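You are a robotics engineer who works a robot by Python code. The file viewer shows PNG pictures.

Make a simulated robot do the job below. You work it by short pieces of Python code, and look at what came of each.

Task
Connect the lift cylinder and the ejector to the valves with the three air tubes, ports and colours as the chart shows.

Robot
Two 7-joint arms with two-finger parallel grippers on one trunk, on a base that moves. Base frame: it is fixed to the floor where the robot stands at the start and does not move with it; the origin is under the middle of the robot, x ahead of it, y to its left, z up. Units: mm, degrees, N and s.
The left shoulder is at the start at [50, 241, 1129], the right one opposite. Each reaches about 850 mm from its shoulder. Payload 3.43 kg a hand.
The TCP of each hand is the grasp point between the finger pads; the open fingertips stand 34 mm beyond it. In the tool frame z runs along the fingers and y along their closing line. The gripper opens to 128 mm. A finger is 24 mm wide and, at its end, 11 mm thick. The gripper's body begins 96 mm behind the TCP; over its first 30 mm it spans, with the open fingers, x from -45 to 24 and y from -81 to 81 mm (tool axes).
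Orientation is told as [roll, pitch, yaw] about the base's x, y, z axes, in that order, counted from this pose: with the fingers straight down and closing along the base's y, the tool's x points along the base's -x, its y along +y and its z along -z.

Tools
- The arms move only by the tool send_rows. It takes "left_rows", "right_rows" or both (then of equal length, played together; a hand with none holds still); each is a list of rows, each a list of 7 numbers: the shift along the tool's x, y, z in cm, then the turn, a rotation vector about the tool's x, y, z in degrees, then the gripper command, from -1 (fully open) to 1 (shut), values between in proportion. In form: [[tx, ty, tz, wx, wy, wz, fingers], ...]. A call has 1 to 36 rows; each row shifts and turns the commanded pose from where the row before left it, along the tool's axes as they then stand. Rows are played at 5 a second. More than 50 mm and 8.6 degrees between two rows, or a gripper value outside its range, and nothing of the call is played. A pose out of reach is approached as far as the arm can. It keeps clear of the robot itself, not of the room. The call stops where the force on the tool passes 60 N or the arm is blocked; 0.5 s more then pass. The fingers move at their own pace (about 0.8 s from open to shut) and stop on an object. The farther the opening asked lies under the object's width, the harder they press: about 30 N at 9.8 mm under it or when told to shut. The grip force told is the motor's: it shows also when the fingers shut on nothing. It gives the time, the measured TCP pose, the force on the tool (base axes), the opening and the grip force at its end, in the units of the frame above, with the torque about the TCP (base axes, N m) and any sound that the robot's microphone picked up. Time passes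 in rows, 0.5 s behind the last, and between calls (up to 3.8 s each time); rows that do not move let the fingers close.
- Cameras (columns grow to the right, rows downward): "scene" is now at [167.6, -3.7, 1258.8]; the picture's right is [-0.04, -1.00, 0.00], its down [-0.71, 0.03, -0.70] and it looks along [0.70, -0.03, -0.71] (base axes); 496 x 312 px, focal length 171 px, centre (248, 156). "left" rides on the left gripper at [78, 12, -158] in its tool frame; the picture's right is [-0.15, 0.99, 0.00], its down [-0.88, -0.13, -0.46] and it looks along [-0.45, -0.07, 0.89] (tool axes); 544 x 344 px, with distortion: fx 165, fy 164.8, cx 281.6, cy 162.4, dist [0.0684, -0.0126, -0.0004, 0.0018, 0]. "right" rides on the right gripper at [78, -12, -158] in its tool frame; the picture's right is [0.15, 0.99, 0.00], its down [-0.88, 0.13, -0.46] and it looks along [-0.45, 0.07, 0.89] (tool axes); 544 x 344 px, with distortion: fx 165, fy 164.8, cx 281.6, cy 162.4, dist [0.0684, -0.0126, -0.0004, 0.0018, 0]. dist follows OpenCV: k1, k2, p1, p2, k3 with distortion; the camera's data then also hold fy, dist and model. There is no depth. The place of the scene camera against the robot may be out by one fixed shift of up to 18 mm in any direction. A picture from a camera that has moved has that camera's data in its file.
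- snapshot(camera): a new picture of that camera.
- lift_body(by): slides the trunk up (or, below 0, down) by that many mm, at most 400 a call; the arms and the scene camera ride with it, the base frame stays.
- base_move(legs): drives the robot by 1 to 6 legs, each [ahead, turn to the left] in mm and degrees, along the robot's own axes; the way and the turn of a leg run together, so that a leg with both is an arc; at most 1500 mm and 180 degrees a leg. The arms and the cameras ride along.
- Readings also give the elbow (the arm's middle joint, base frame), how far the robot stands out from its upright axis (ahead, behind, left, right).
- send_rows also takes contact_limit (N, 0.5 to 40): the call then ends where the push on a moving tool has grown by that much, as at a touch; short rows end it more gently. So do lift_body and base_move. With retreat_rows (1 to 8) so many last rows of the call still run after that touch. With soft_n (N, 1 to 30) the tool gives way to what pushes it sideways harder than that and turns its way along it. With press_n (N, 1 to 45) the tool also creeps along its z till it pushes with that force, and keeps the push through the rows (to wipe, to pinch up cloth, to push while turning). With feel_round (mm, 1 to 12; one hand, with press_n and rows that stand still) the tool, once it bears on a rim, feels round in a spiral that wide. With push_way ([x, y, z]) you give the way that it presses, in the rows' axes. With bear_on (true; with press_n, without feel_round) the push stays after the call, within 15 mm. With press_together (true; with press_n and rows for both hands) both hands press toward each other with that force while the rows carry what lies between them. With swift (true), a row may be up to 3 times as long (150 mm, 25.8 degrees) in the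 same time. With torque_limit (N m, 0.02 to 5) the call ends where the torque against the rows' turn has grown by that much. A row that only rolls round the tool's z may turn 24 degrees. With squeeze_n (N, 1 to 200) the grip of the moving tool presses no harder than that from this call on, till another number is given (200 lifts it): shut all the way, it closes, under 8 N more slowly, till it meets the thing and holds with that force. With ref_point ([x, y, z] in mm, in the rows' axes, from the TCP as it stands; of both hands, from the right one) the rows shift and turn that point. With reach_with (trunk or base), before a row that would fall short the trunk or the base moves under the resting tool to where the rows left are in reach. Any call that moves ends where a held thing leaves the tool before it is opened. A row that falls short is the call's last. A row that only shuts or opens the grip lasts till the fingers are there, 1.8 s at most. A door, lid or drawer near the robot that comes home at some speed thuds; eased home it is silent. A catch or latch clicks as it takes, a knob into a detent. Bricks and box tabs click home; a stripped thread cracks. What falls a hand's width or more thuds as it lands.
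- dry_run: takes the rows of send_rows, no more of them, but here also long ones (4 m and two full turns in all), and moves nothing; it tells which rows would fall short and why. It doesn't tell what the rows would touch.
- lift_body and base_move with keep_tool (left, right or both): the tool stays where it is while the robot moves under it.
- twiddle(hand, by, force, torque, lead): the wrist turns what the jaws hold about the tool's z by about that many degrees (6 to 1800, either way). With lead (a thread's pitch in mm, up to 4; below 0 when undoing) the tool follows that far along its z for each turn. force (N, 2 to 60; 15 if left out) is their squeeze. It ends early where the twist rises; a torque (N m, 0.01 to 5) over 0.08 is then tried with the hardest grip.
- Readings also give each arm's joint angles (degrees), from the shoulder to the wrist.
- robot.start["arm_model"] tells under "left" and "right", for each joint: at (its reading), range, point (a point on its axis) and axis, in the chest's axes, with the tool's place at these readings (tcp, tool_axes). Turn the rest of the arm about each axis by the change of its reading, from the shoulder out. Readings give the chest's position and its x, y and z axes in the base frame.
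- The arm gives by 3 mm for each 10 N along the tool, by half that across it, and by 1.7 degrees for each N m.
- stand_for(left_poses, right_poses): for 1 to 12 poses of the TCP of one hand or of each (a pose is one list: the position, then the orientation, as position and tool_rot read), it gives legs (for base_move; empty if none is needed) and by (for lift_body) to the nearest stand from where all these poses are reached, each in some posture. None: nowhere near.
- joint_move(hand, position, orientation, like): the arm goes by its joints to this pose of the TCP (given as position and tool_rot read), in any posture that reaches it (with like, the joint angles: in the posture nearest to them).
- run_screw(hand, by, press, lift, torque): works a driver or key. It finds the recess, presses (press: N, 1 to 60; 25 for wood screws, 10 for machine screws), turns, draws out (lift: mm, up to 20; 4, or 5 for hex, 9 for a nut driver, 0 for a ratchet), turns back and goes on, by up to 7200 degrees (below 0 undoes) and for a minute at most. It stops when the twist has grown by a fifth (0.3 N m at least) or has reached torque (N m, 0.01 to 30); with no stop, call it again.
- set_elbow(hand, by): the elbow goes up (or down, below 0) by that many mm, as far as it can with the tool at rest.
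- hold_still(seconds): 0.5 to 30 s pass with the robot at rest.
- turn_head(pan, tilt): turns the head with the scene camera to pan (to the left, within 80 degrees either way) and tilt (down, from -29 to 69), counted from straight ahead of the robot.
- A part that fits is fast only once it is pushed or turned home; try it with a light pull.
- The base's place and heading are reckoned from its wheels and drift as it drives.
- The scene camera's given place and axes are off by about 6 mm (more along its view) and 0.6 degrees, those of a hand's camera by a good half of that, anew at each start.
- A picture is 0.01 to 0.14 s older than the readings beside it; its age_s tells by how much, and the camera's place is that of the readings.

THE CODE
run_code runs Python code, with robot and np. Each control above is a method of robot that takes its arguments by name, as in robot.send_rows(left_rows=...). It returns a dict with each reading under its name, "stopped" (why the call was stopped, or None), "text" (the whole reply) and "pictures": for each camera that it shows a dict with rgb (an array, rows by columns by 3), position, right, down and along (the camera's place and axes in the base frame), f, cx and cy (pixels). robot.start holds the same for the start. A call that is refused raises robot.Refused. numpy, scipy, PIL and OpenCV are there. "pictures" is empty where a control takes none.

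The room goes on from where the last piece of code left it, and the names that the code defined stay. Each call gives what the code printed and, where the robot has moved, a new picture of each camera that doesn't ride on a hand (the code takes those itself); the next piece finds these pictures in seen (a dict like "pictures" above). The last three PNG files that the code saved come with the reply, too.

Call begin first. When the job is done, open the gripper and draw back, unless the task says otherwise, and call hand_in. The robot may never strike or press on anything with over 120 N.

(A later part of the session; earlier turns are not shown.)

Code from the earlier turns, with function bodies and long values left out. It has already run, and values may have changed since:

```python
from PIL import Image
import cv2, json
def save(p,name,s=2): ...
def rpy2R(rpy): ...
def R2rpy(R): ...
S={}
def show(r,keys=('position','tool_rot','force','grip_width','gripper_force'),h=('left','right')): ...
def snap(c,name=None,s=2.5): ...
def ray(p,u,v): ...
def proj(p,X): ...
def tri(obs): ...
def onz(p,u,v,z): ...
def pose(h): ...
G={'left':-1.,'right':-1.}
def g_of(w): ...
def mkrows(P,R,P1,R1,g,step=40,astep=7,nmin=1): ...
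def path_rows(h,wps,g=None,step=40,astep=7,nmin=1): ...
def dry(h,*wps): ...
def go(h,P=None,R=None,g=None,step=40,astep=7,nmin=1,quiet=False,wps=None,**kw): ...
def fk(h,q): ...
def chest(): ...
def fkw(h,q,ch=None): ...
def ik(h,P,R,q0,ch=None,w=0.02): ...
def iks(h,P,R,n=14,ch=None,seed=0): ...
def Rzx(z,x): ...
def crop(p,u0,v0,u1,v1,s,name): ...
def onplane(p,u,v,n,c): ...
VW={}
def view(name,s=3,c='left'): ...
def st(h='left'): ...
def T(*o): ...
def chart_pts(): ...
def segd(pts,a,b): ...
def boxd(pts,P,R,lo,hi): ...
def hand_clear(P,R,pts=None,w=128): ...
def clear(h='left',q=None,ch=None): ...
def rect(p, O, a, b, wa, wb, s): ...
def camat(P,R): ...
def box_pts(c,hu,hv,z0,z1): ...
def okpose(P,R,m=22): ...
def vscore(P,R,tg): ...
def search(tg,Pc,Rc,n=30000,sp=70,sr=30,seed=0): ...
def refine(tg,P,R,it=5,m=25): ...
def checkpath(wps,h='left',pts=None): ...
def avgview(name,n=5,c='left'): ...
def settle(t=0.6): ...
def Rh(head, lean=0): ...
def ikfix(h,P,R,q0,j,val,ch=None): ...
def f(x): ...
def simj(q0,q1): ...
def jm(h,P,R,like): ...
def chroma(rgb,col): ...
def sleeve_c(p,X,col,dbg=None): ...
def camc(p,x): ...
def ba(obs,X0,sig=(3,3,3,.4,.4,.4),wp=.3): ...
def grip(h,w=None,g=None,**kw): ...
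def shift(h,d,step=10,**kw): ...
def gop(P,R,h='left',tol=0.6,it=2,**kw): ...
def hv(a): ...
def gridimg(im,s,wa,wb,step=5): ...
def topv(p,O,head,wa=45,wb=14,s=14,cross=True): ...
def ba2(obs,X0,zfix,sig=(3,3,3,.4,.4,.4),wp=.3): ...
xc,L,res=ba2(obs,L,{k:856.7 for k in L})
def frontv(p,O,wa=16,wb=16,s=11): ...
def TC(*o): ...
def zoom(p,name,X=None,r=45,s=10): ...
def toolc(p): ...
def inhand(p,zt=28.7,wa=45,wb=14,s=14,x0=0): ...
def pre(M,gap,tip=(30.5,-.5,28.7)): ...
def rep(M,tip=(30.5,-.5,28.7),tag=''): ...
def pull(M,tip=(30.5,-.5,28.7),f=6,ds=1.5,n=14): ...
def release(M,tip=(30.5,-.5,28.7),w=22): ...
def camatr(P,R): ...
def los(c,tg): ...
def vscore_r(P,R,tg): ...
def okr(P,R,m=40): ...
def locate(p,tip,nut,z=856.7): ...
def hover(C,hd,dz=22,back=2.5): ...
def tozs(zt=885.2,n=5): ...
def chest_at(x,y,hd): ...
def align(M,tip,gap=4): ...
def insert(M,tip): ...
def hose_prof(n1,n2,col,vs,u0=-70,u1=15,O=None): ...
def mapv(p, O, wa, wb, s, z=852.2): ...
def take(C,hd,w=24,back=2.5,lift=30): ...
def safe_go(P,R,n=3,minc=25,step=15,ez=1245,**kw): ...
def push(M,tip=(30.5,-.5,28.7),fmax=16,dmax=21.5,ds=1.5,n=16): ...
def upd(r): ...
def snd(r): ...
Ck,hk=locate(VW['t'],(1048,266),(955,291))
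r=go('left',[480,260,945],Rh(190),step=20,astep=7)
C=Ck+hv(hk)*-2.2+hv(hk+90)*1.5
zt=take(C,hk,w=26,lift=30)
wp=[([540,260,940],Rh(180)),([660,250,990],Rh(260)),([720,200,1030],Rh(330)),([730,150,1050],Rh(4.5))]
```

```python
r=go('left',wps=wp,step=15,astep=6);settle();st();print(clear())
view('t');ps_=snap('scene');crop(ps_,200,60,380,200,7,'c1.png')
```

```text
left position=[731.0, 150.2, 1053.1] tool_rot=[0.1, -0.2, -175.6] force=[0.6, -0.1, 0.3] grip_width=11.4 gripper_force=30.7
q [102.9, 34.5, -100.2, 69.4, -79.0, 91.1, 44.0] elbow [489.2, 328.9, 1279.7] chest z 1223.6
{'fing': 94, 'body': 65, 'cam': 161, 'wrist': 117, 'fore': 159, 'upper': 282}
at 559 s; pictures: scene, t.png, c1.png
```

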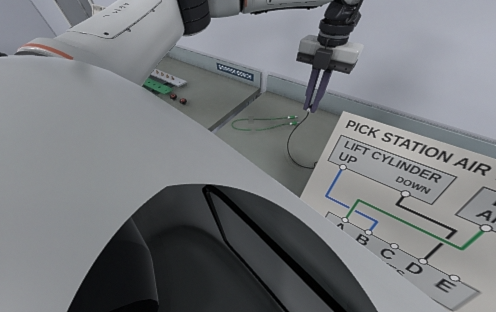

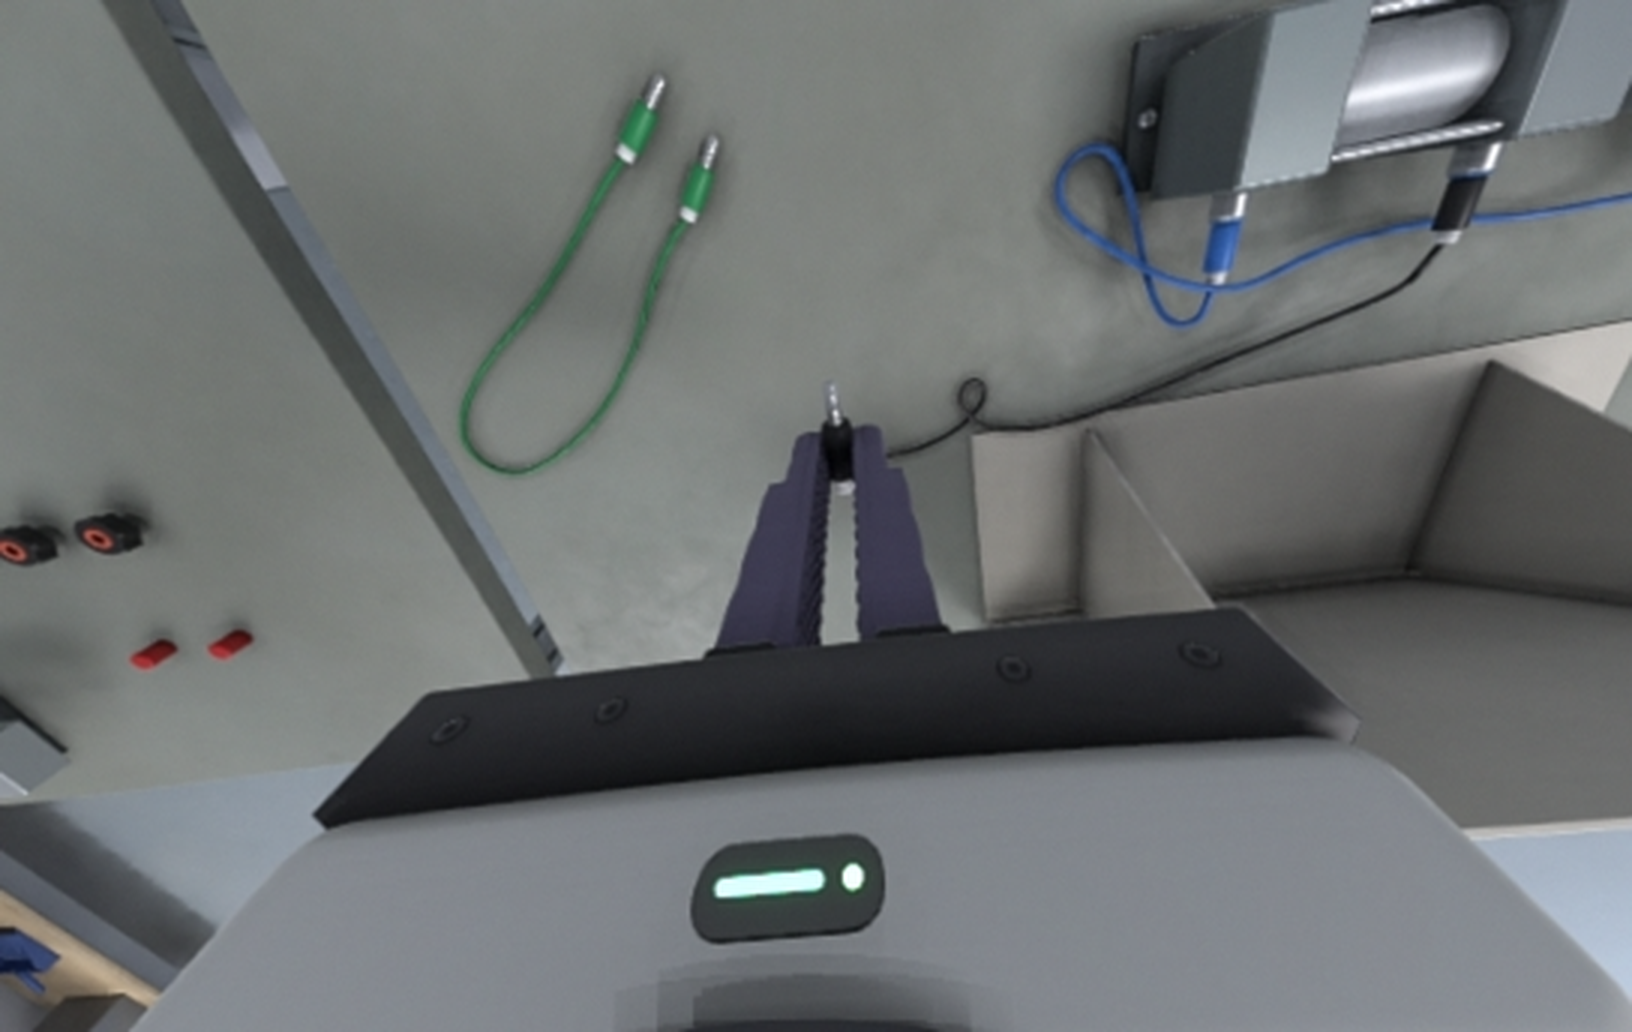

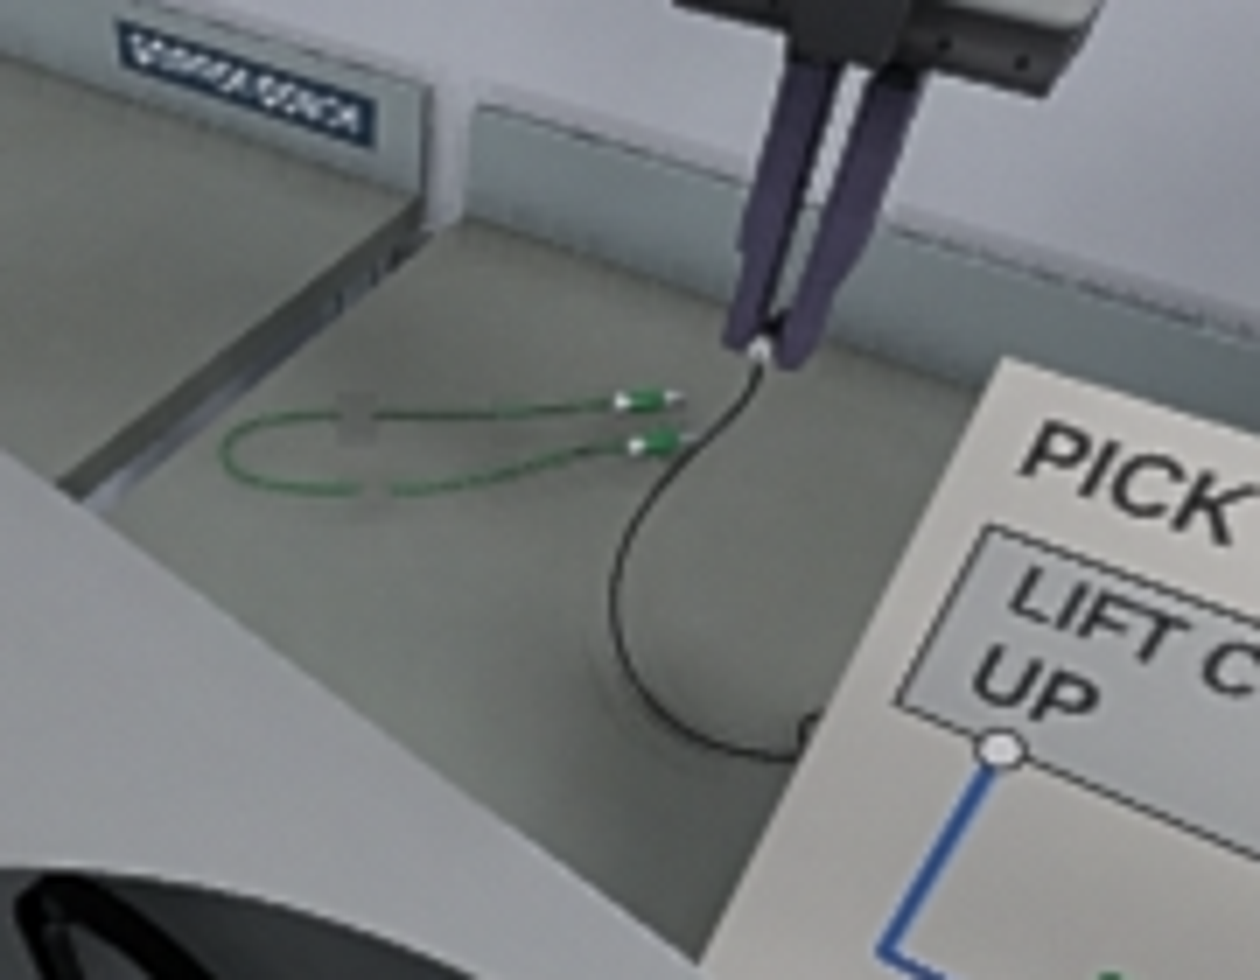

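```python
r=upd(robot.base_move(legs=[[0,-33]],keep_tool='left'));print(r['stopped'],S['robot x, y, heading']);st()
wp=[([770,90,1130],Rh(4.5,5)),([780,30,1230],Rh(4.5,15))]
checkpath(wp);dry('left',*wp)
```

```text
None [141.2, -41.3, -39.0]
q [109.2, 93.8, -96.2, 104.0, -88.2, 102.5, 53.3] elbow [527.5, 352.1, 1221.0] chest z 1223.6
{'fing': 100, 'body': 77, 'cam': 169, 'wrist': 121, 'fore': 162, 'upper': 190, 'dev_fing': 131, 'dev_body': 248, 'dev_cam': 305, 'dev_wrist': 293, 'elbowz': 1228, 'ikok': 0} [129.   66.1 -97.7  89.2 -88.8 112.   63.3]
every row is in reach
at 564 s; pictures: scene
```

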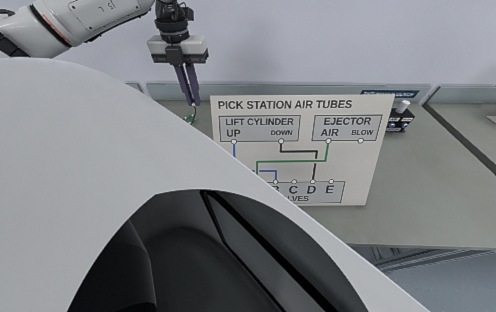

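```python
r=go('left',wps=wp,step=10,astep=4,contact_limit=3);settle(1.5);st();print(clear())
p=avgview('t',2);save(p,'t.png',3);crop(p,220,90,400,230,7,'c1.png')
```

```text
left position=[780.3, 31.9, 1230.7] tool_rot=[-0.1, 14.8, -175.3] force=[0.7, 0.1, -0.9] grip_width=11.4 gripper_force=29.6
q [119.7, 66.1, -85.6, 89.0, -92.6, 115.8, 63.3] elbow [599.5, 249.6, 1301.2] chest z 1225.9
{'fing': 157, 'body': 201, 'cam': 285, 'wrist': 233, 'fore': 202, 'upper': 181}
at 575 s; pictures: scene, t.png, c1.png
```

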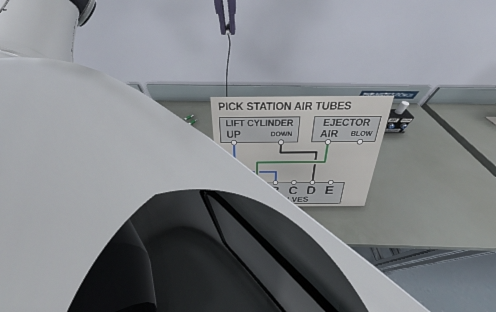

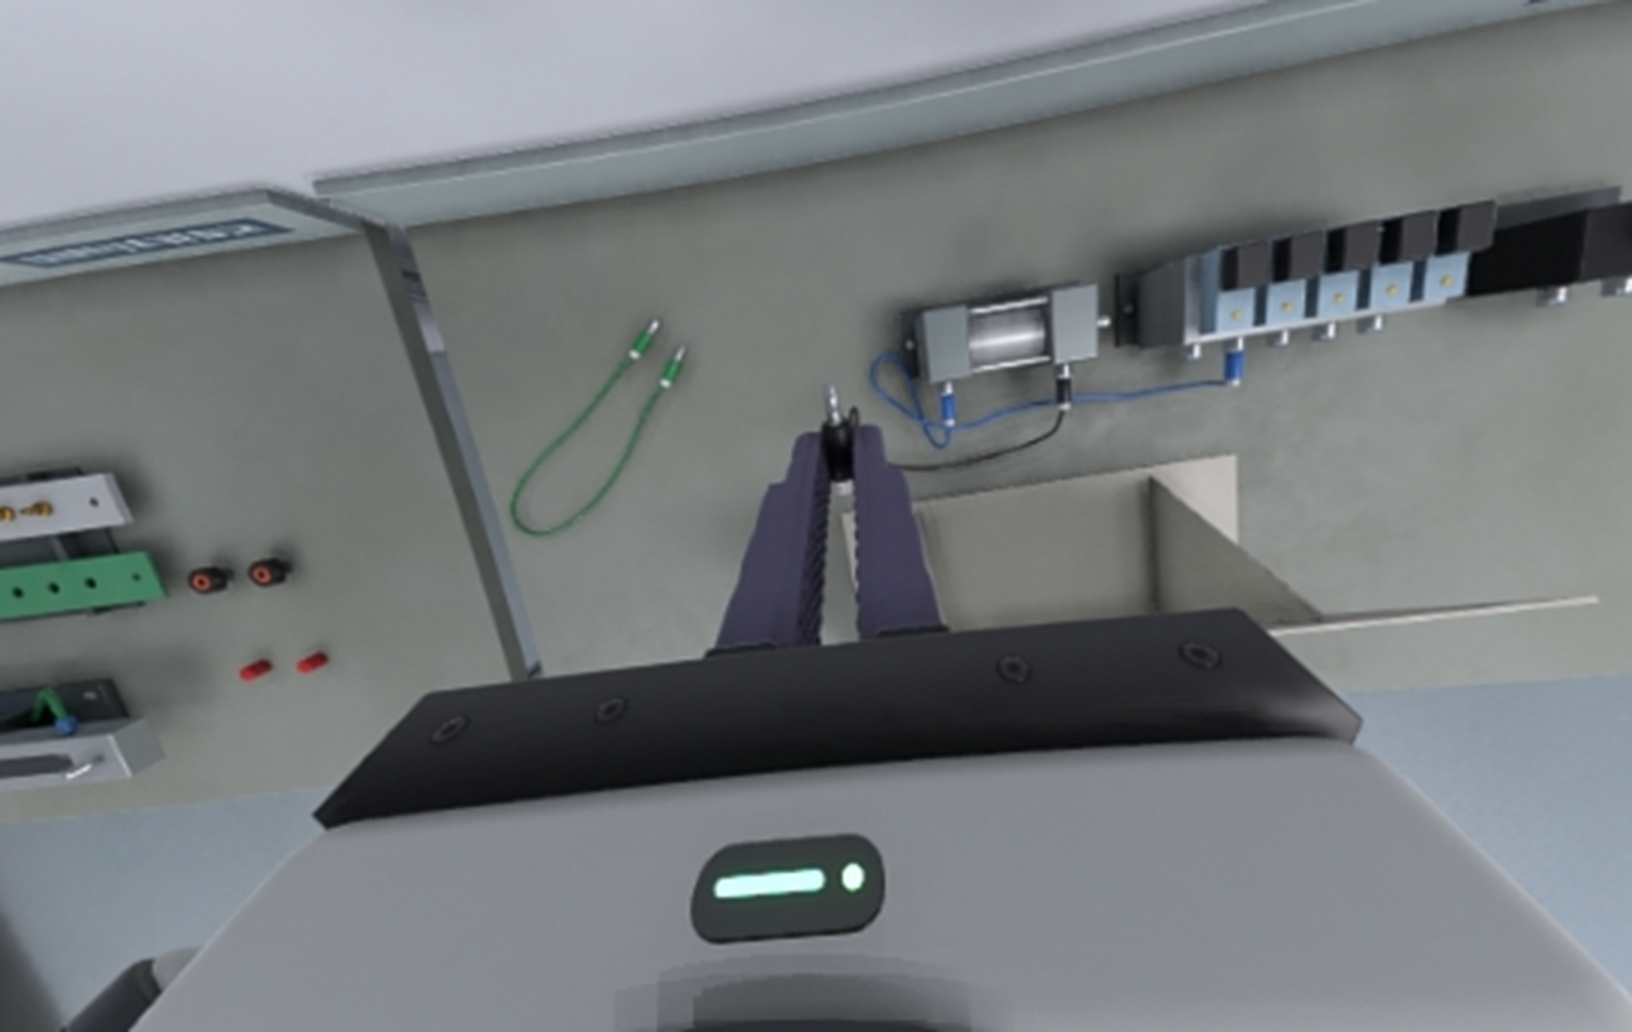

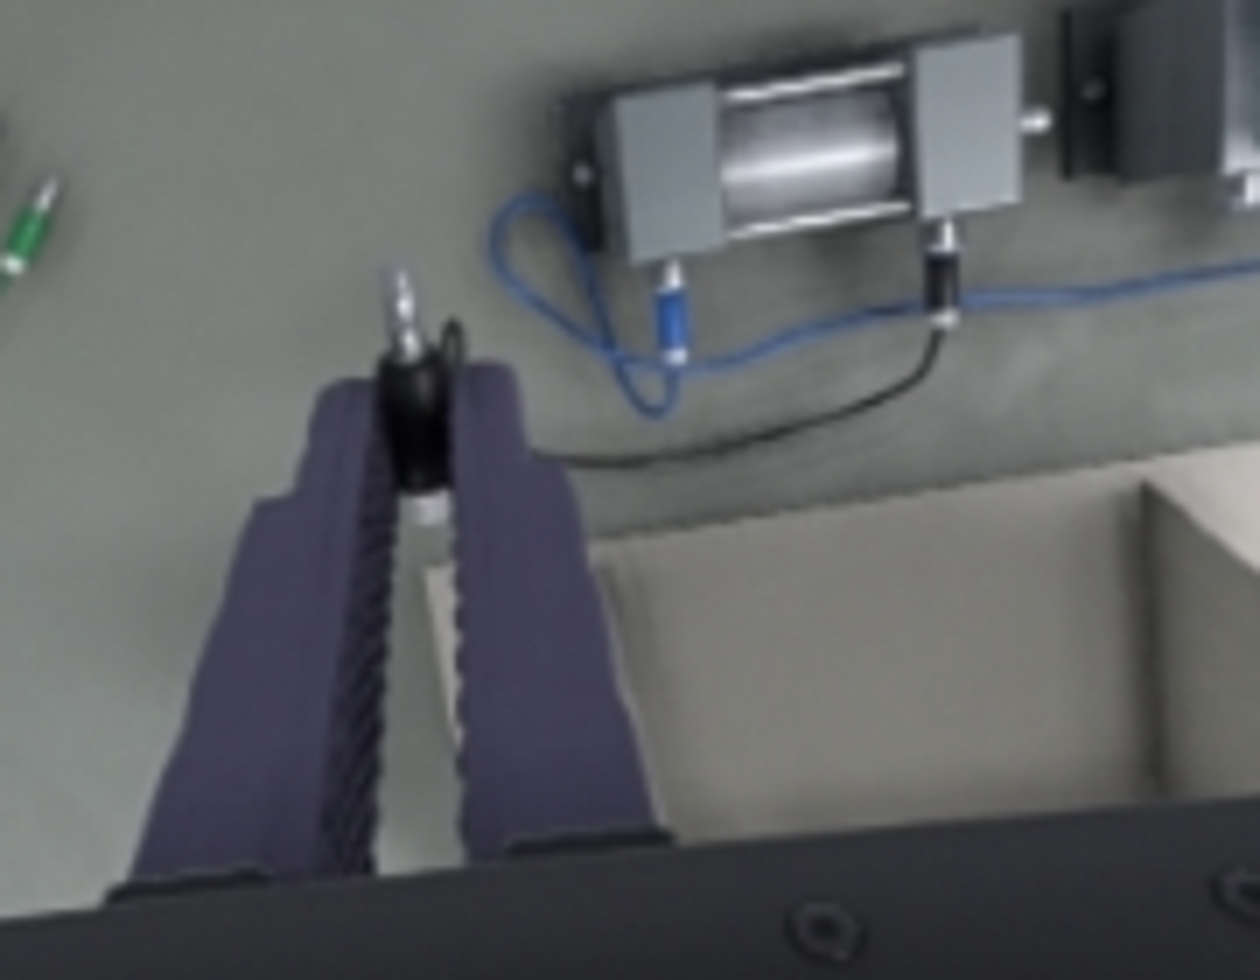

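```python
def roll(h,deg,step=7):
    n=int(np.ceil(abs(deg)/step));r=upd(robot.send_rows(**{h+'_rows':[[0,0,0,0,0,deg/n,G[h]]]*n}));show(r,h=h);return r
Ia=inhand(VW['held1'],zt);Ib=inhand(VW['t'],zt)
go('left',[780,70,1225],Rh(4.5,15),step=10)
roll('left',100);settle(1);st();a=view('t1',0)
roll('left',110);settle(1.5);st();b=view('t2')
Image.fromarray(np.vstack([Ia,Ib])).save('c1.png')
ps_=snap('scene');crop(ps_,150,0,300,150,6,'c2.png')
```

```text
left position=[779.5, 68.0, 1224.1] tool_rot=[-0.1, 14.8, -176.0] force=[0.2, -0.5, -0.1] grip_width=11.4 gripper_force=29.9
left position=[779.9, 69.4, 1224.6] tool_rot=[-14.7, -2.5, 84.5] force=[0.5, -0.4, 0.0] grip_width=11.4 gripper_force=30.0
q [124.5, 71.8, -89.6, 91.2, -92.3, 115.9, -40.8] elbow [585.0, 275.5, 1284.9] chest z 1222.0
left position=[779.5, 69.0, 1224.7] tool_rot=[7.8, -13.0, -26.9] force=[0.2, -0.2, -0.3] grip_width=11.4 gripper_force=30.1
q [125.0, 72.1, -90.4, 91.8, -92.2, 115.4, -150.8] elbow [584.8, 279.0, 1286.0] chest z 1222.3
at 586 s; pictures: scene, t2.png, c1.png, c2.png
```

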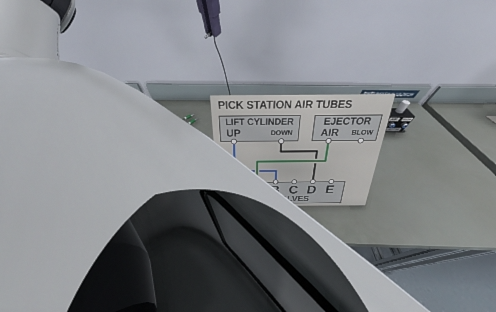

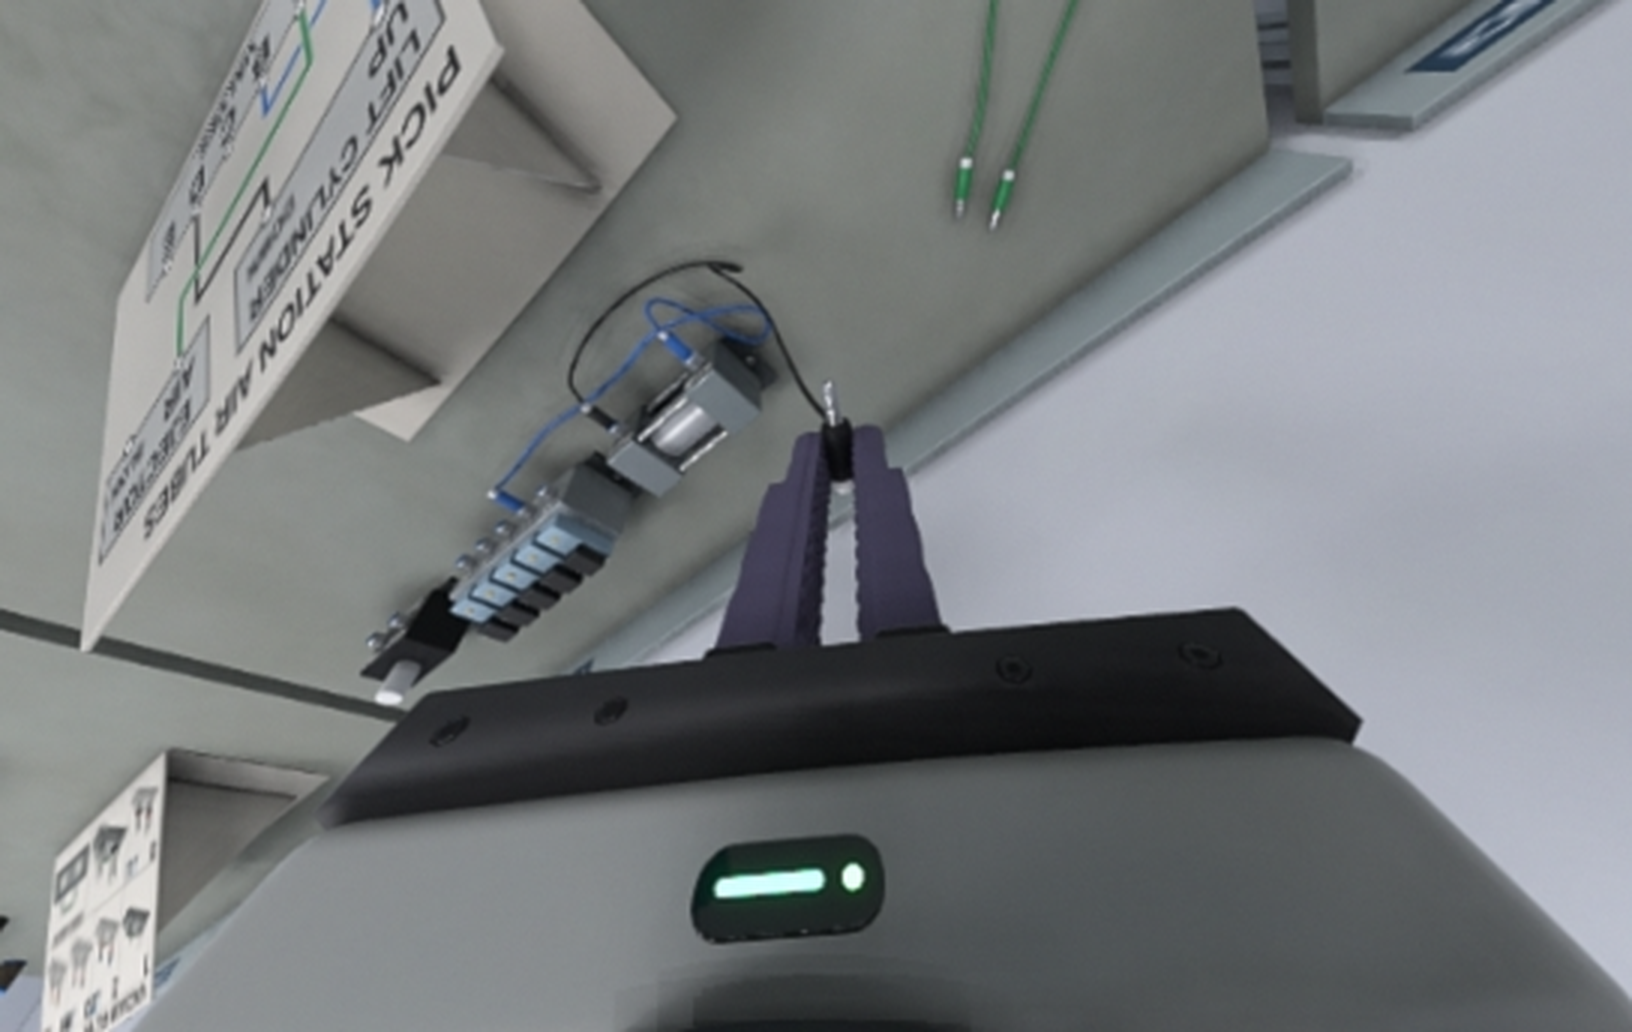

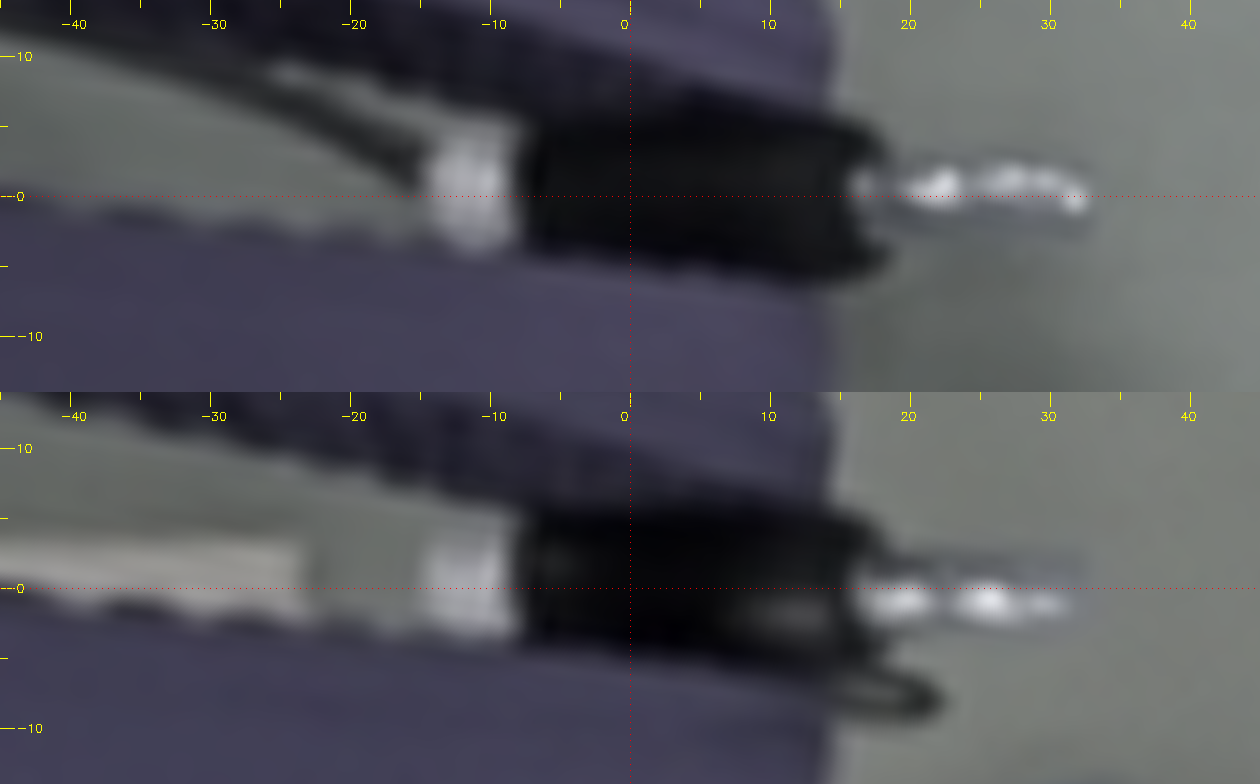

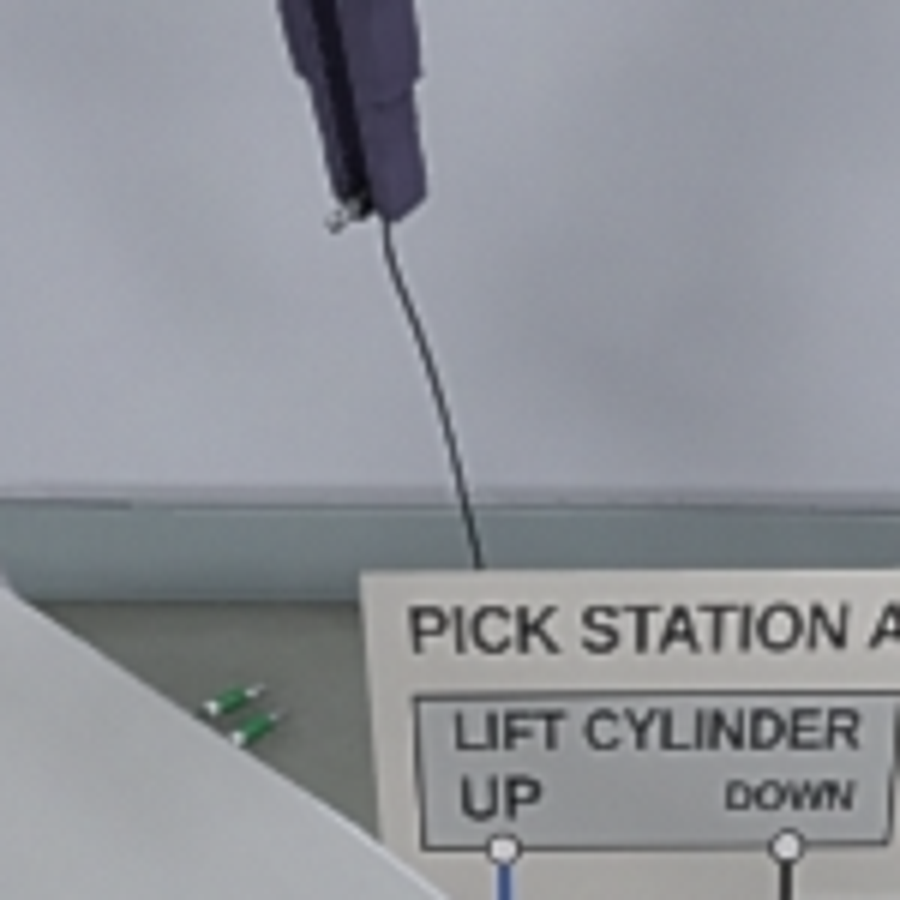

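```python
def cz(p,X,r=22,s=7):
    u,v=proj(camc(p,xc),X)[0].astype(int);u=int(np.clip(u,r,543-r));v=int(np.clip(v,r,343-r))
    return cv2.resize(p['rgb'][v-r:v+r,u-r:u+r],None,fx=s,fy=s,interpolation=cv2.INTER_CUBIC)
Xc=onz(camc(VW['t2'],xc),725/3,267/3,930);print(Xc)
def flat(p,Xc=Xc,w=90,s=2.2): return rect(camc(p,xc),Xc,[0,-1,0],[1,0,0],w,w,s)
ims=[flat(avgview('t2',3))]
for i,a in enumerate((-55,-55,-55,-45,-50,-45)):
    roll('left',a);settle(1);ims.append(flat(avgview(f'rl{i}',2)))
st();ims.append(ims[-1]*0)
Image.fromarray(np.vstack([np.hstack(ims[:4]),np.hstack(ims[4:8])])).save('c1.png');save(VW['rl5'],'t.png',3)
```

```text
[756.7  28.6 930. ]
left position=[780.2, 69.4, 1224.4] tool_rot=[-6.2, -13.7, 29.9] force=[0.3, -0.3, -1.1] grip_width=11.4 gripper_force=30.0
left position=[778.4, 68.9, 1224.4] tool_rot=[-14.9, -2.9, 84.7] force=[0.7, -0.4, -0.7] grip_width=11.4 gripper_force=29.9
left position=[780.6, 69.5, 1224.6] tool_rot=[-11.2, 10.7, 138.1] force=[0.3, -0.2, -0.2] grip_width=11.4 gripper_force=29.7
left position=[780.5, 69.3, 1224.6] tool_rot=[-0.1, 15.4, -175.9] force=[0.5, 0.6, -1.5] grip_width=11.4 gripper_force=29.5
left position=[779.9, 70.0, 1225.9] tool_rot=[11.9, 9.7, -124.8] force=[0.2, 0.3, 0.1] grip_width=11.4 gripper_force=29.4
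left position=[779.9, 69.1, 1224.3] tool_rot=[15.3, -1.2, -81.0] force=[0.7, -0.4, 0.5] grip_width=11.4 gripper_force=29.6
q [124.2, 72.1, -89.6, 92.0, -92.6, 115.5, 154.3] elbow [587.3, 277.0, 1287.1] chest z 1222.2
at 603 s; pictures: scene, c1.png, t.png
```

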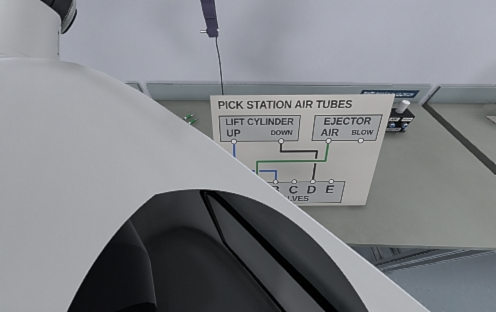

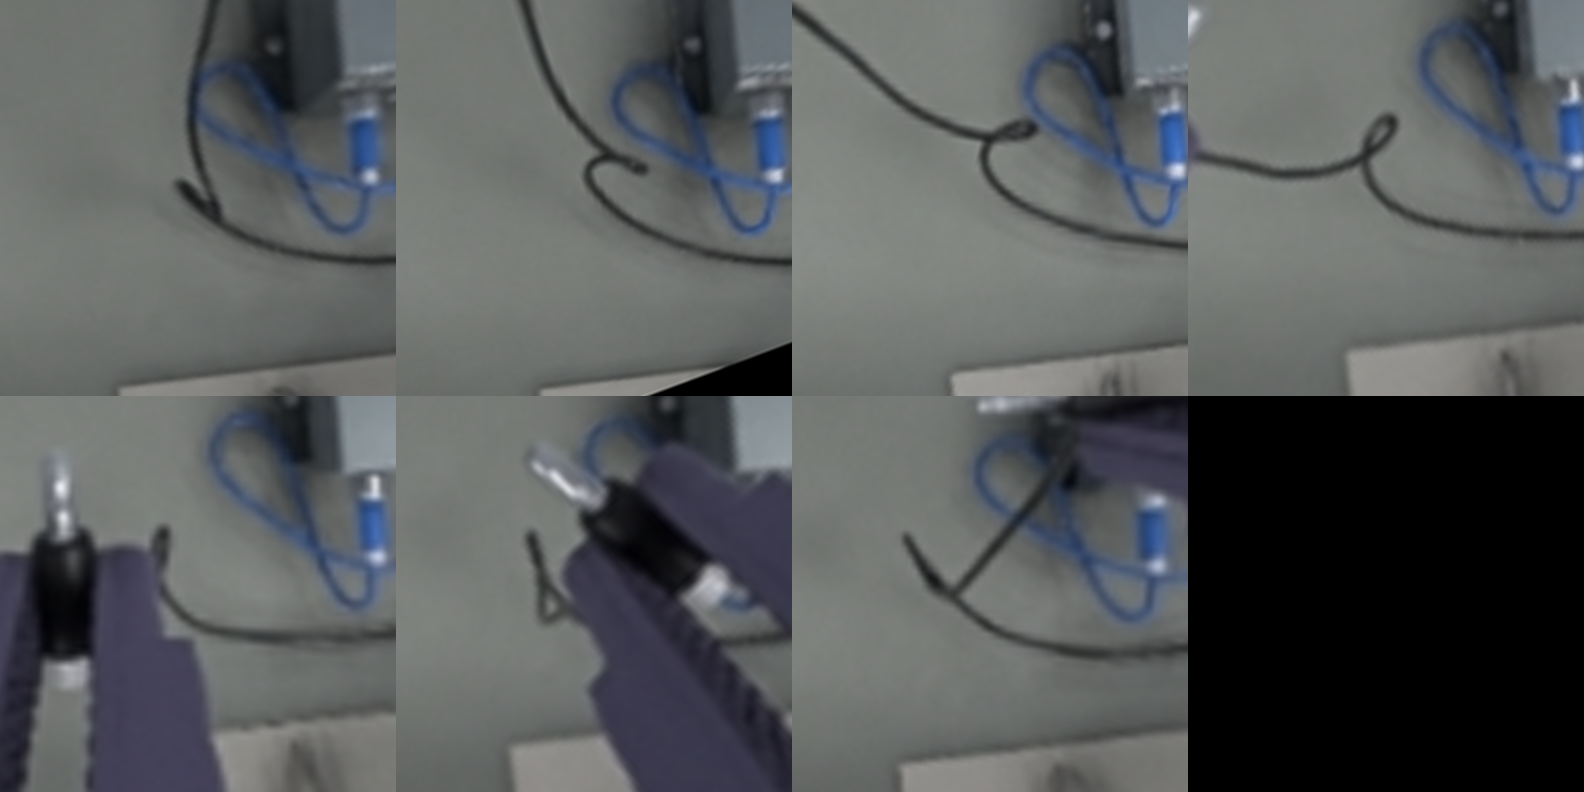

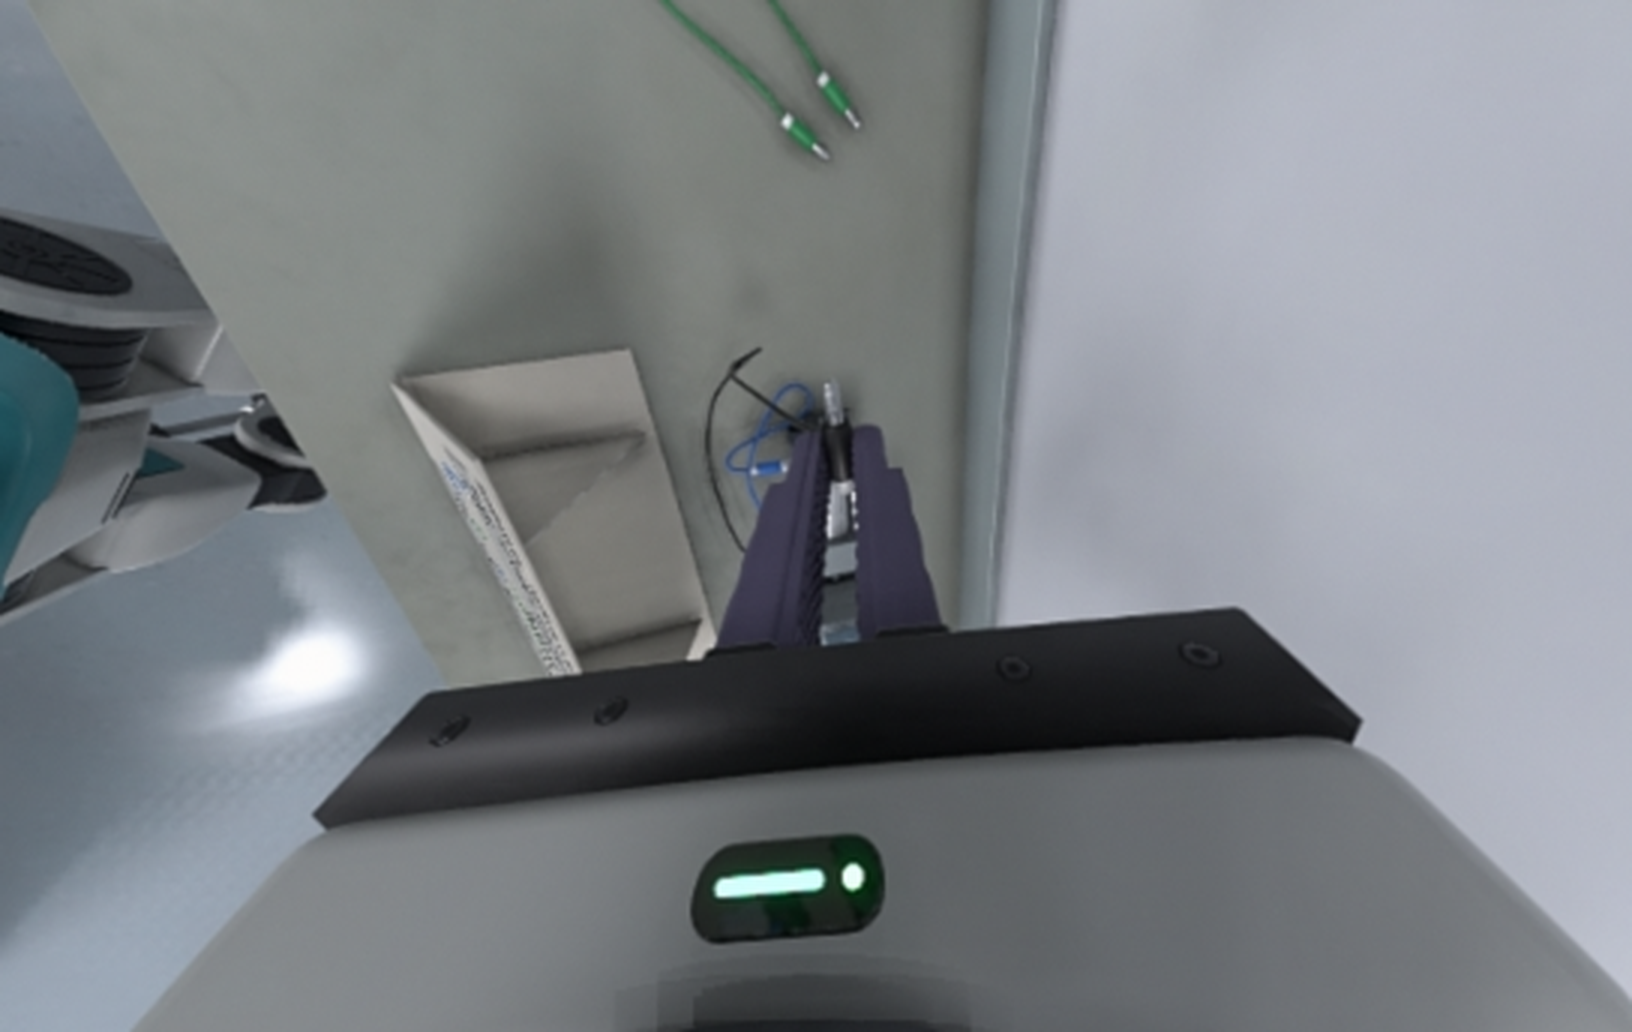

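```python
roll('left',150);roll('left',130);st()
wp=[([760,150,1130],Rh(180)),([700,200,1000],Rh(175)),([660,210,915],Rh(170))]
checkpath(wp);dry('left',*wp)
```

```text
left position=[779.7, 70.3, 1224.4] tool_rot=[-12.7, 8.5, 128.5] force=[-0.5, 0.7, 0.4] grip_width=11.4 gripper_force=29.8
left position=[779.4, 70.0, 1224.0] tool_rot=[1.3, -15.2, -0.7] force=[0.0, 0.5, -0.2] grip_width=11.4 gripper_force=30.0
q [123.5, 72.3, -89.1, 92.1, -92.7, 115.4, -125.2] elbow [586.5, 276.5, 1285.9] chest z 1225.4
{'fing': 85, 'body': 70, 'cam': 136, 'wrist': 110, 'fore': 110, 'upper': 208, 'dev_fing': 156, 'dev_body': 187, 'dev_cam': 300, 'dev_wrist': 251, 'elbowz': 1118, 'ikok': 0} [ 131.3  121.3 -128.7  117.2 -108.7   97.5 -149.1]
every row is in reach
at 612 s; pictures: scene
```

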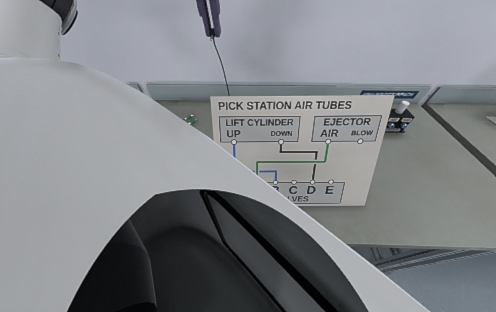

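```python
r=go('left',wps=wp[:2],step=15,astep=5);st();print(clear())
r=go('left',*wp[2],step=12);settle();st();print(clear())
view('t');ps_=snap('scene');crop(ps_,130,60,280,180,7,'c2.png')
```

```text
left position=[699.1, 200.1, 1000.9] tool_rot=[0.3, 0.1, -4.8] force=[0.2, 0.4, -0.3] grip_width=11.4 gripper_force=30.0
q [112.8, 106.8, -104.3, 110.7, -93.5, 99.6, -141.3] elbow [471.4, 390.1, 1191.2] chest z 1221.4
{'fing': 89, 'body': 73, 'cam': 141, 'wrist': 117, 'fore': 144, 'upper': 242}
left position=[660.9, 210.5, 916.1] tool_rot=[0.1, 0.1, -10.2] force=[0.2, -0.6, 0.9] grip_width=11.4 gripper_force=30.4
q [107.1, 114.2, -114.8, 117.2, -100.2, 85.1, -146.1] elbow [433.8, 401.9, 1179.9] chest z 1221.1
{'fing': 104, 'body': 84, 'cam': 152, 'wrist': 112, 'fore': 111, 'upper': 249}
at 619 s; pictures: scene, t.png, c2.png
```

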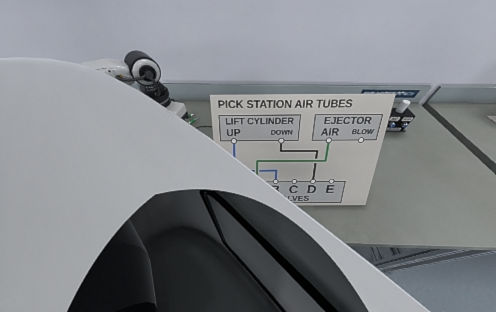

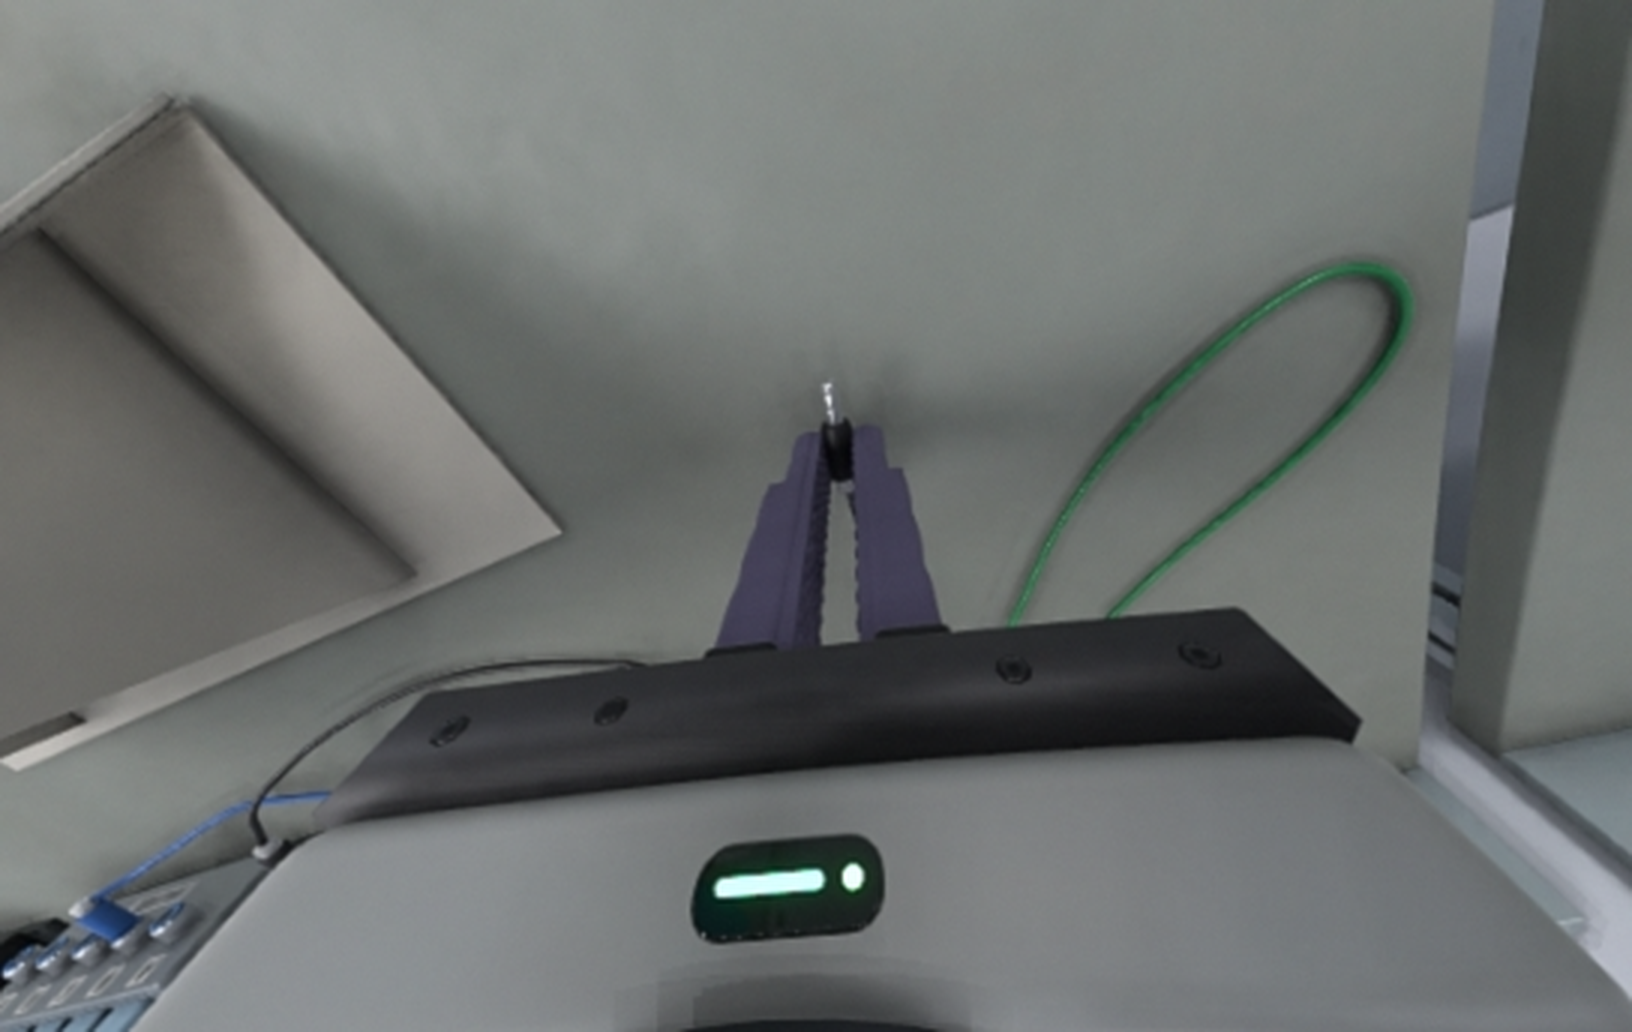

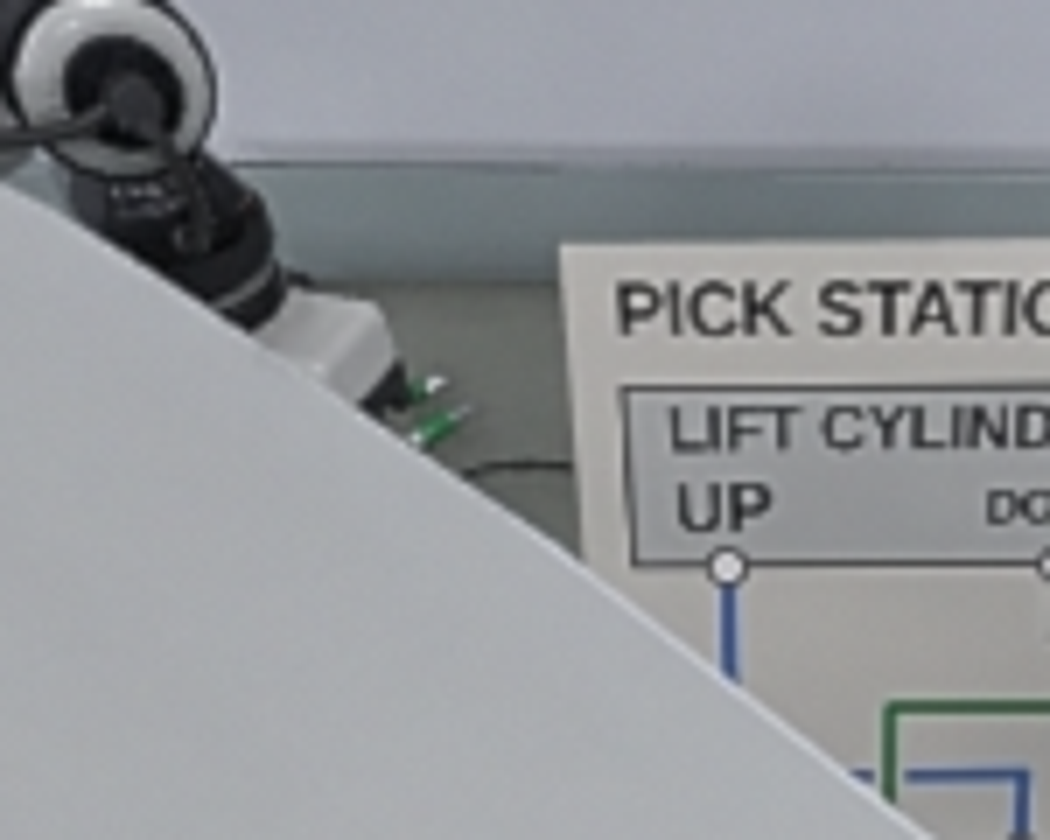

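```python
def putdown(w=24):
    P,R=pose('left');shift('left',[0,0,891-P[2]],step=5)
    r=shift('left',[0,0,-10],step=.7,contact_limit=2.5);print(r['stopped']);settle();show(S,h='left')
    shift('left',[0,0,.5],step=.5);grip('left',w=w);settle(1);shift('left',[0,0,35],step=7)
putdown()
wp=[([690,230,950],Rh(220)),([700,220,960],Rh(290)),([720,190,985],Rh(350))]
checkpath(wp)
r=go('left',wps=wp,step=20,astep=8);grip('left',w=90);settle();st()
p=avgview('t',2);save(p,'t.png',3)
```

```text
stopped in row 10 (left hand): the force on the tool changed by as much as was asked; the commanded pose now lies on the row's line, as far along as the tool got
left position=[661.1, 209.6, 885.3] tool_rot=[0.0, 0.1, -10.2] force=[0.0, -0.2, 0.1] grip_width=11.4 gripper_force=30.3
left position=[661.5, 209.4, 885.4] tool_rot=[0.0, 0.1, -10.2] force=[-0.6, 0.0, 0.5] grip_width=24.6 gripper_force=0.1
{'fing': 96, 'body': 70, 'cam': 68, 'wrist': 115, 'fore': 116, 'upper': 239, 'dev_fing': 146, 'dev_body': 190, 'dev_cam': 219, 'dev_wrist': 256, 'elbowz': 1181, 'ikok': 0} [ 116.7  103.4 -112.   106.5  -94.6   95.6   33.1]
left position=[719.7, 191.1, 985.0] tool_rot=[0.1, -0.2, 170.1] force=[0.1, 0.5, 1.2] grip_width=24.6 gripper_force=0.0
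left position=[719.3, 190.3, 983.8] tool_rot=[0.2, 0.0, 170.2] force=[0.5, -0.1, 0.6] grip_width=89.3 gripper_force=0.0
q [118.4, 103.7, -113.4, 106.5, -94.8, 95.8, 33.1] elbow [490.6, 380.2, 1192.4] chest z 1224.9
at 635 s; pictures: scene, t.png
```

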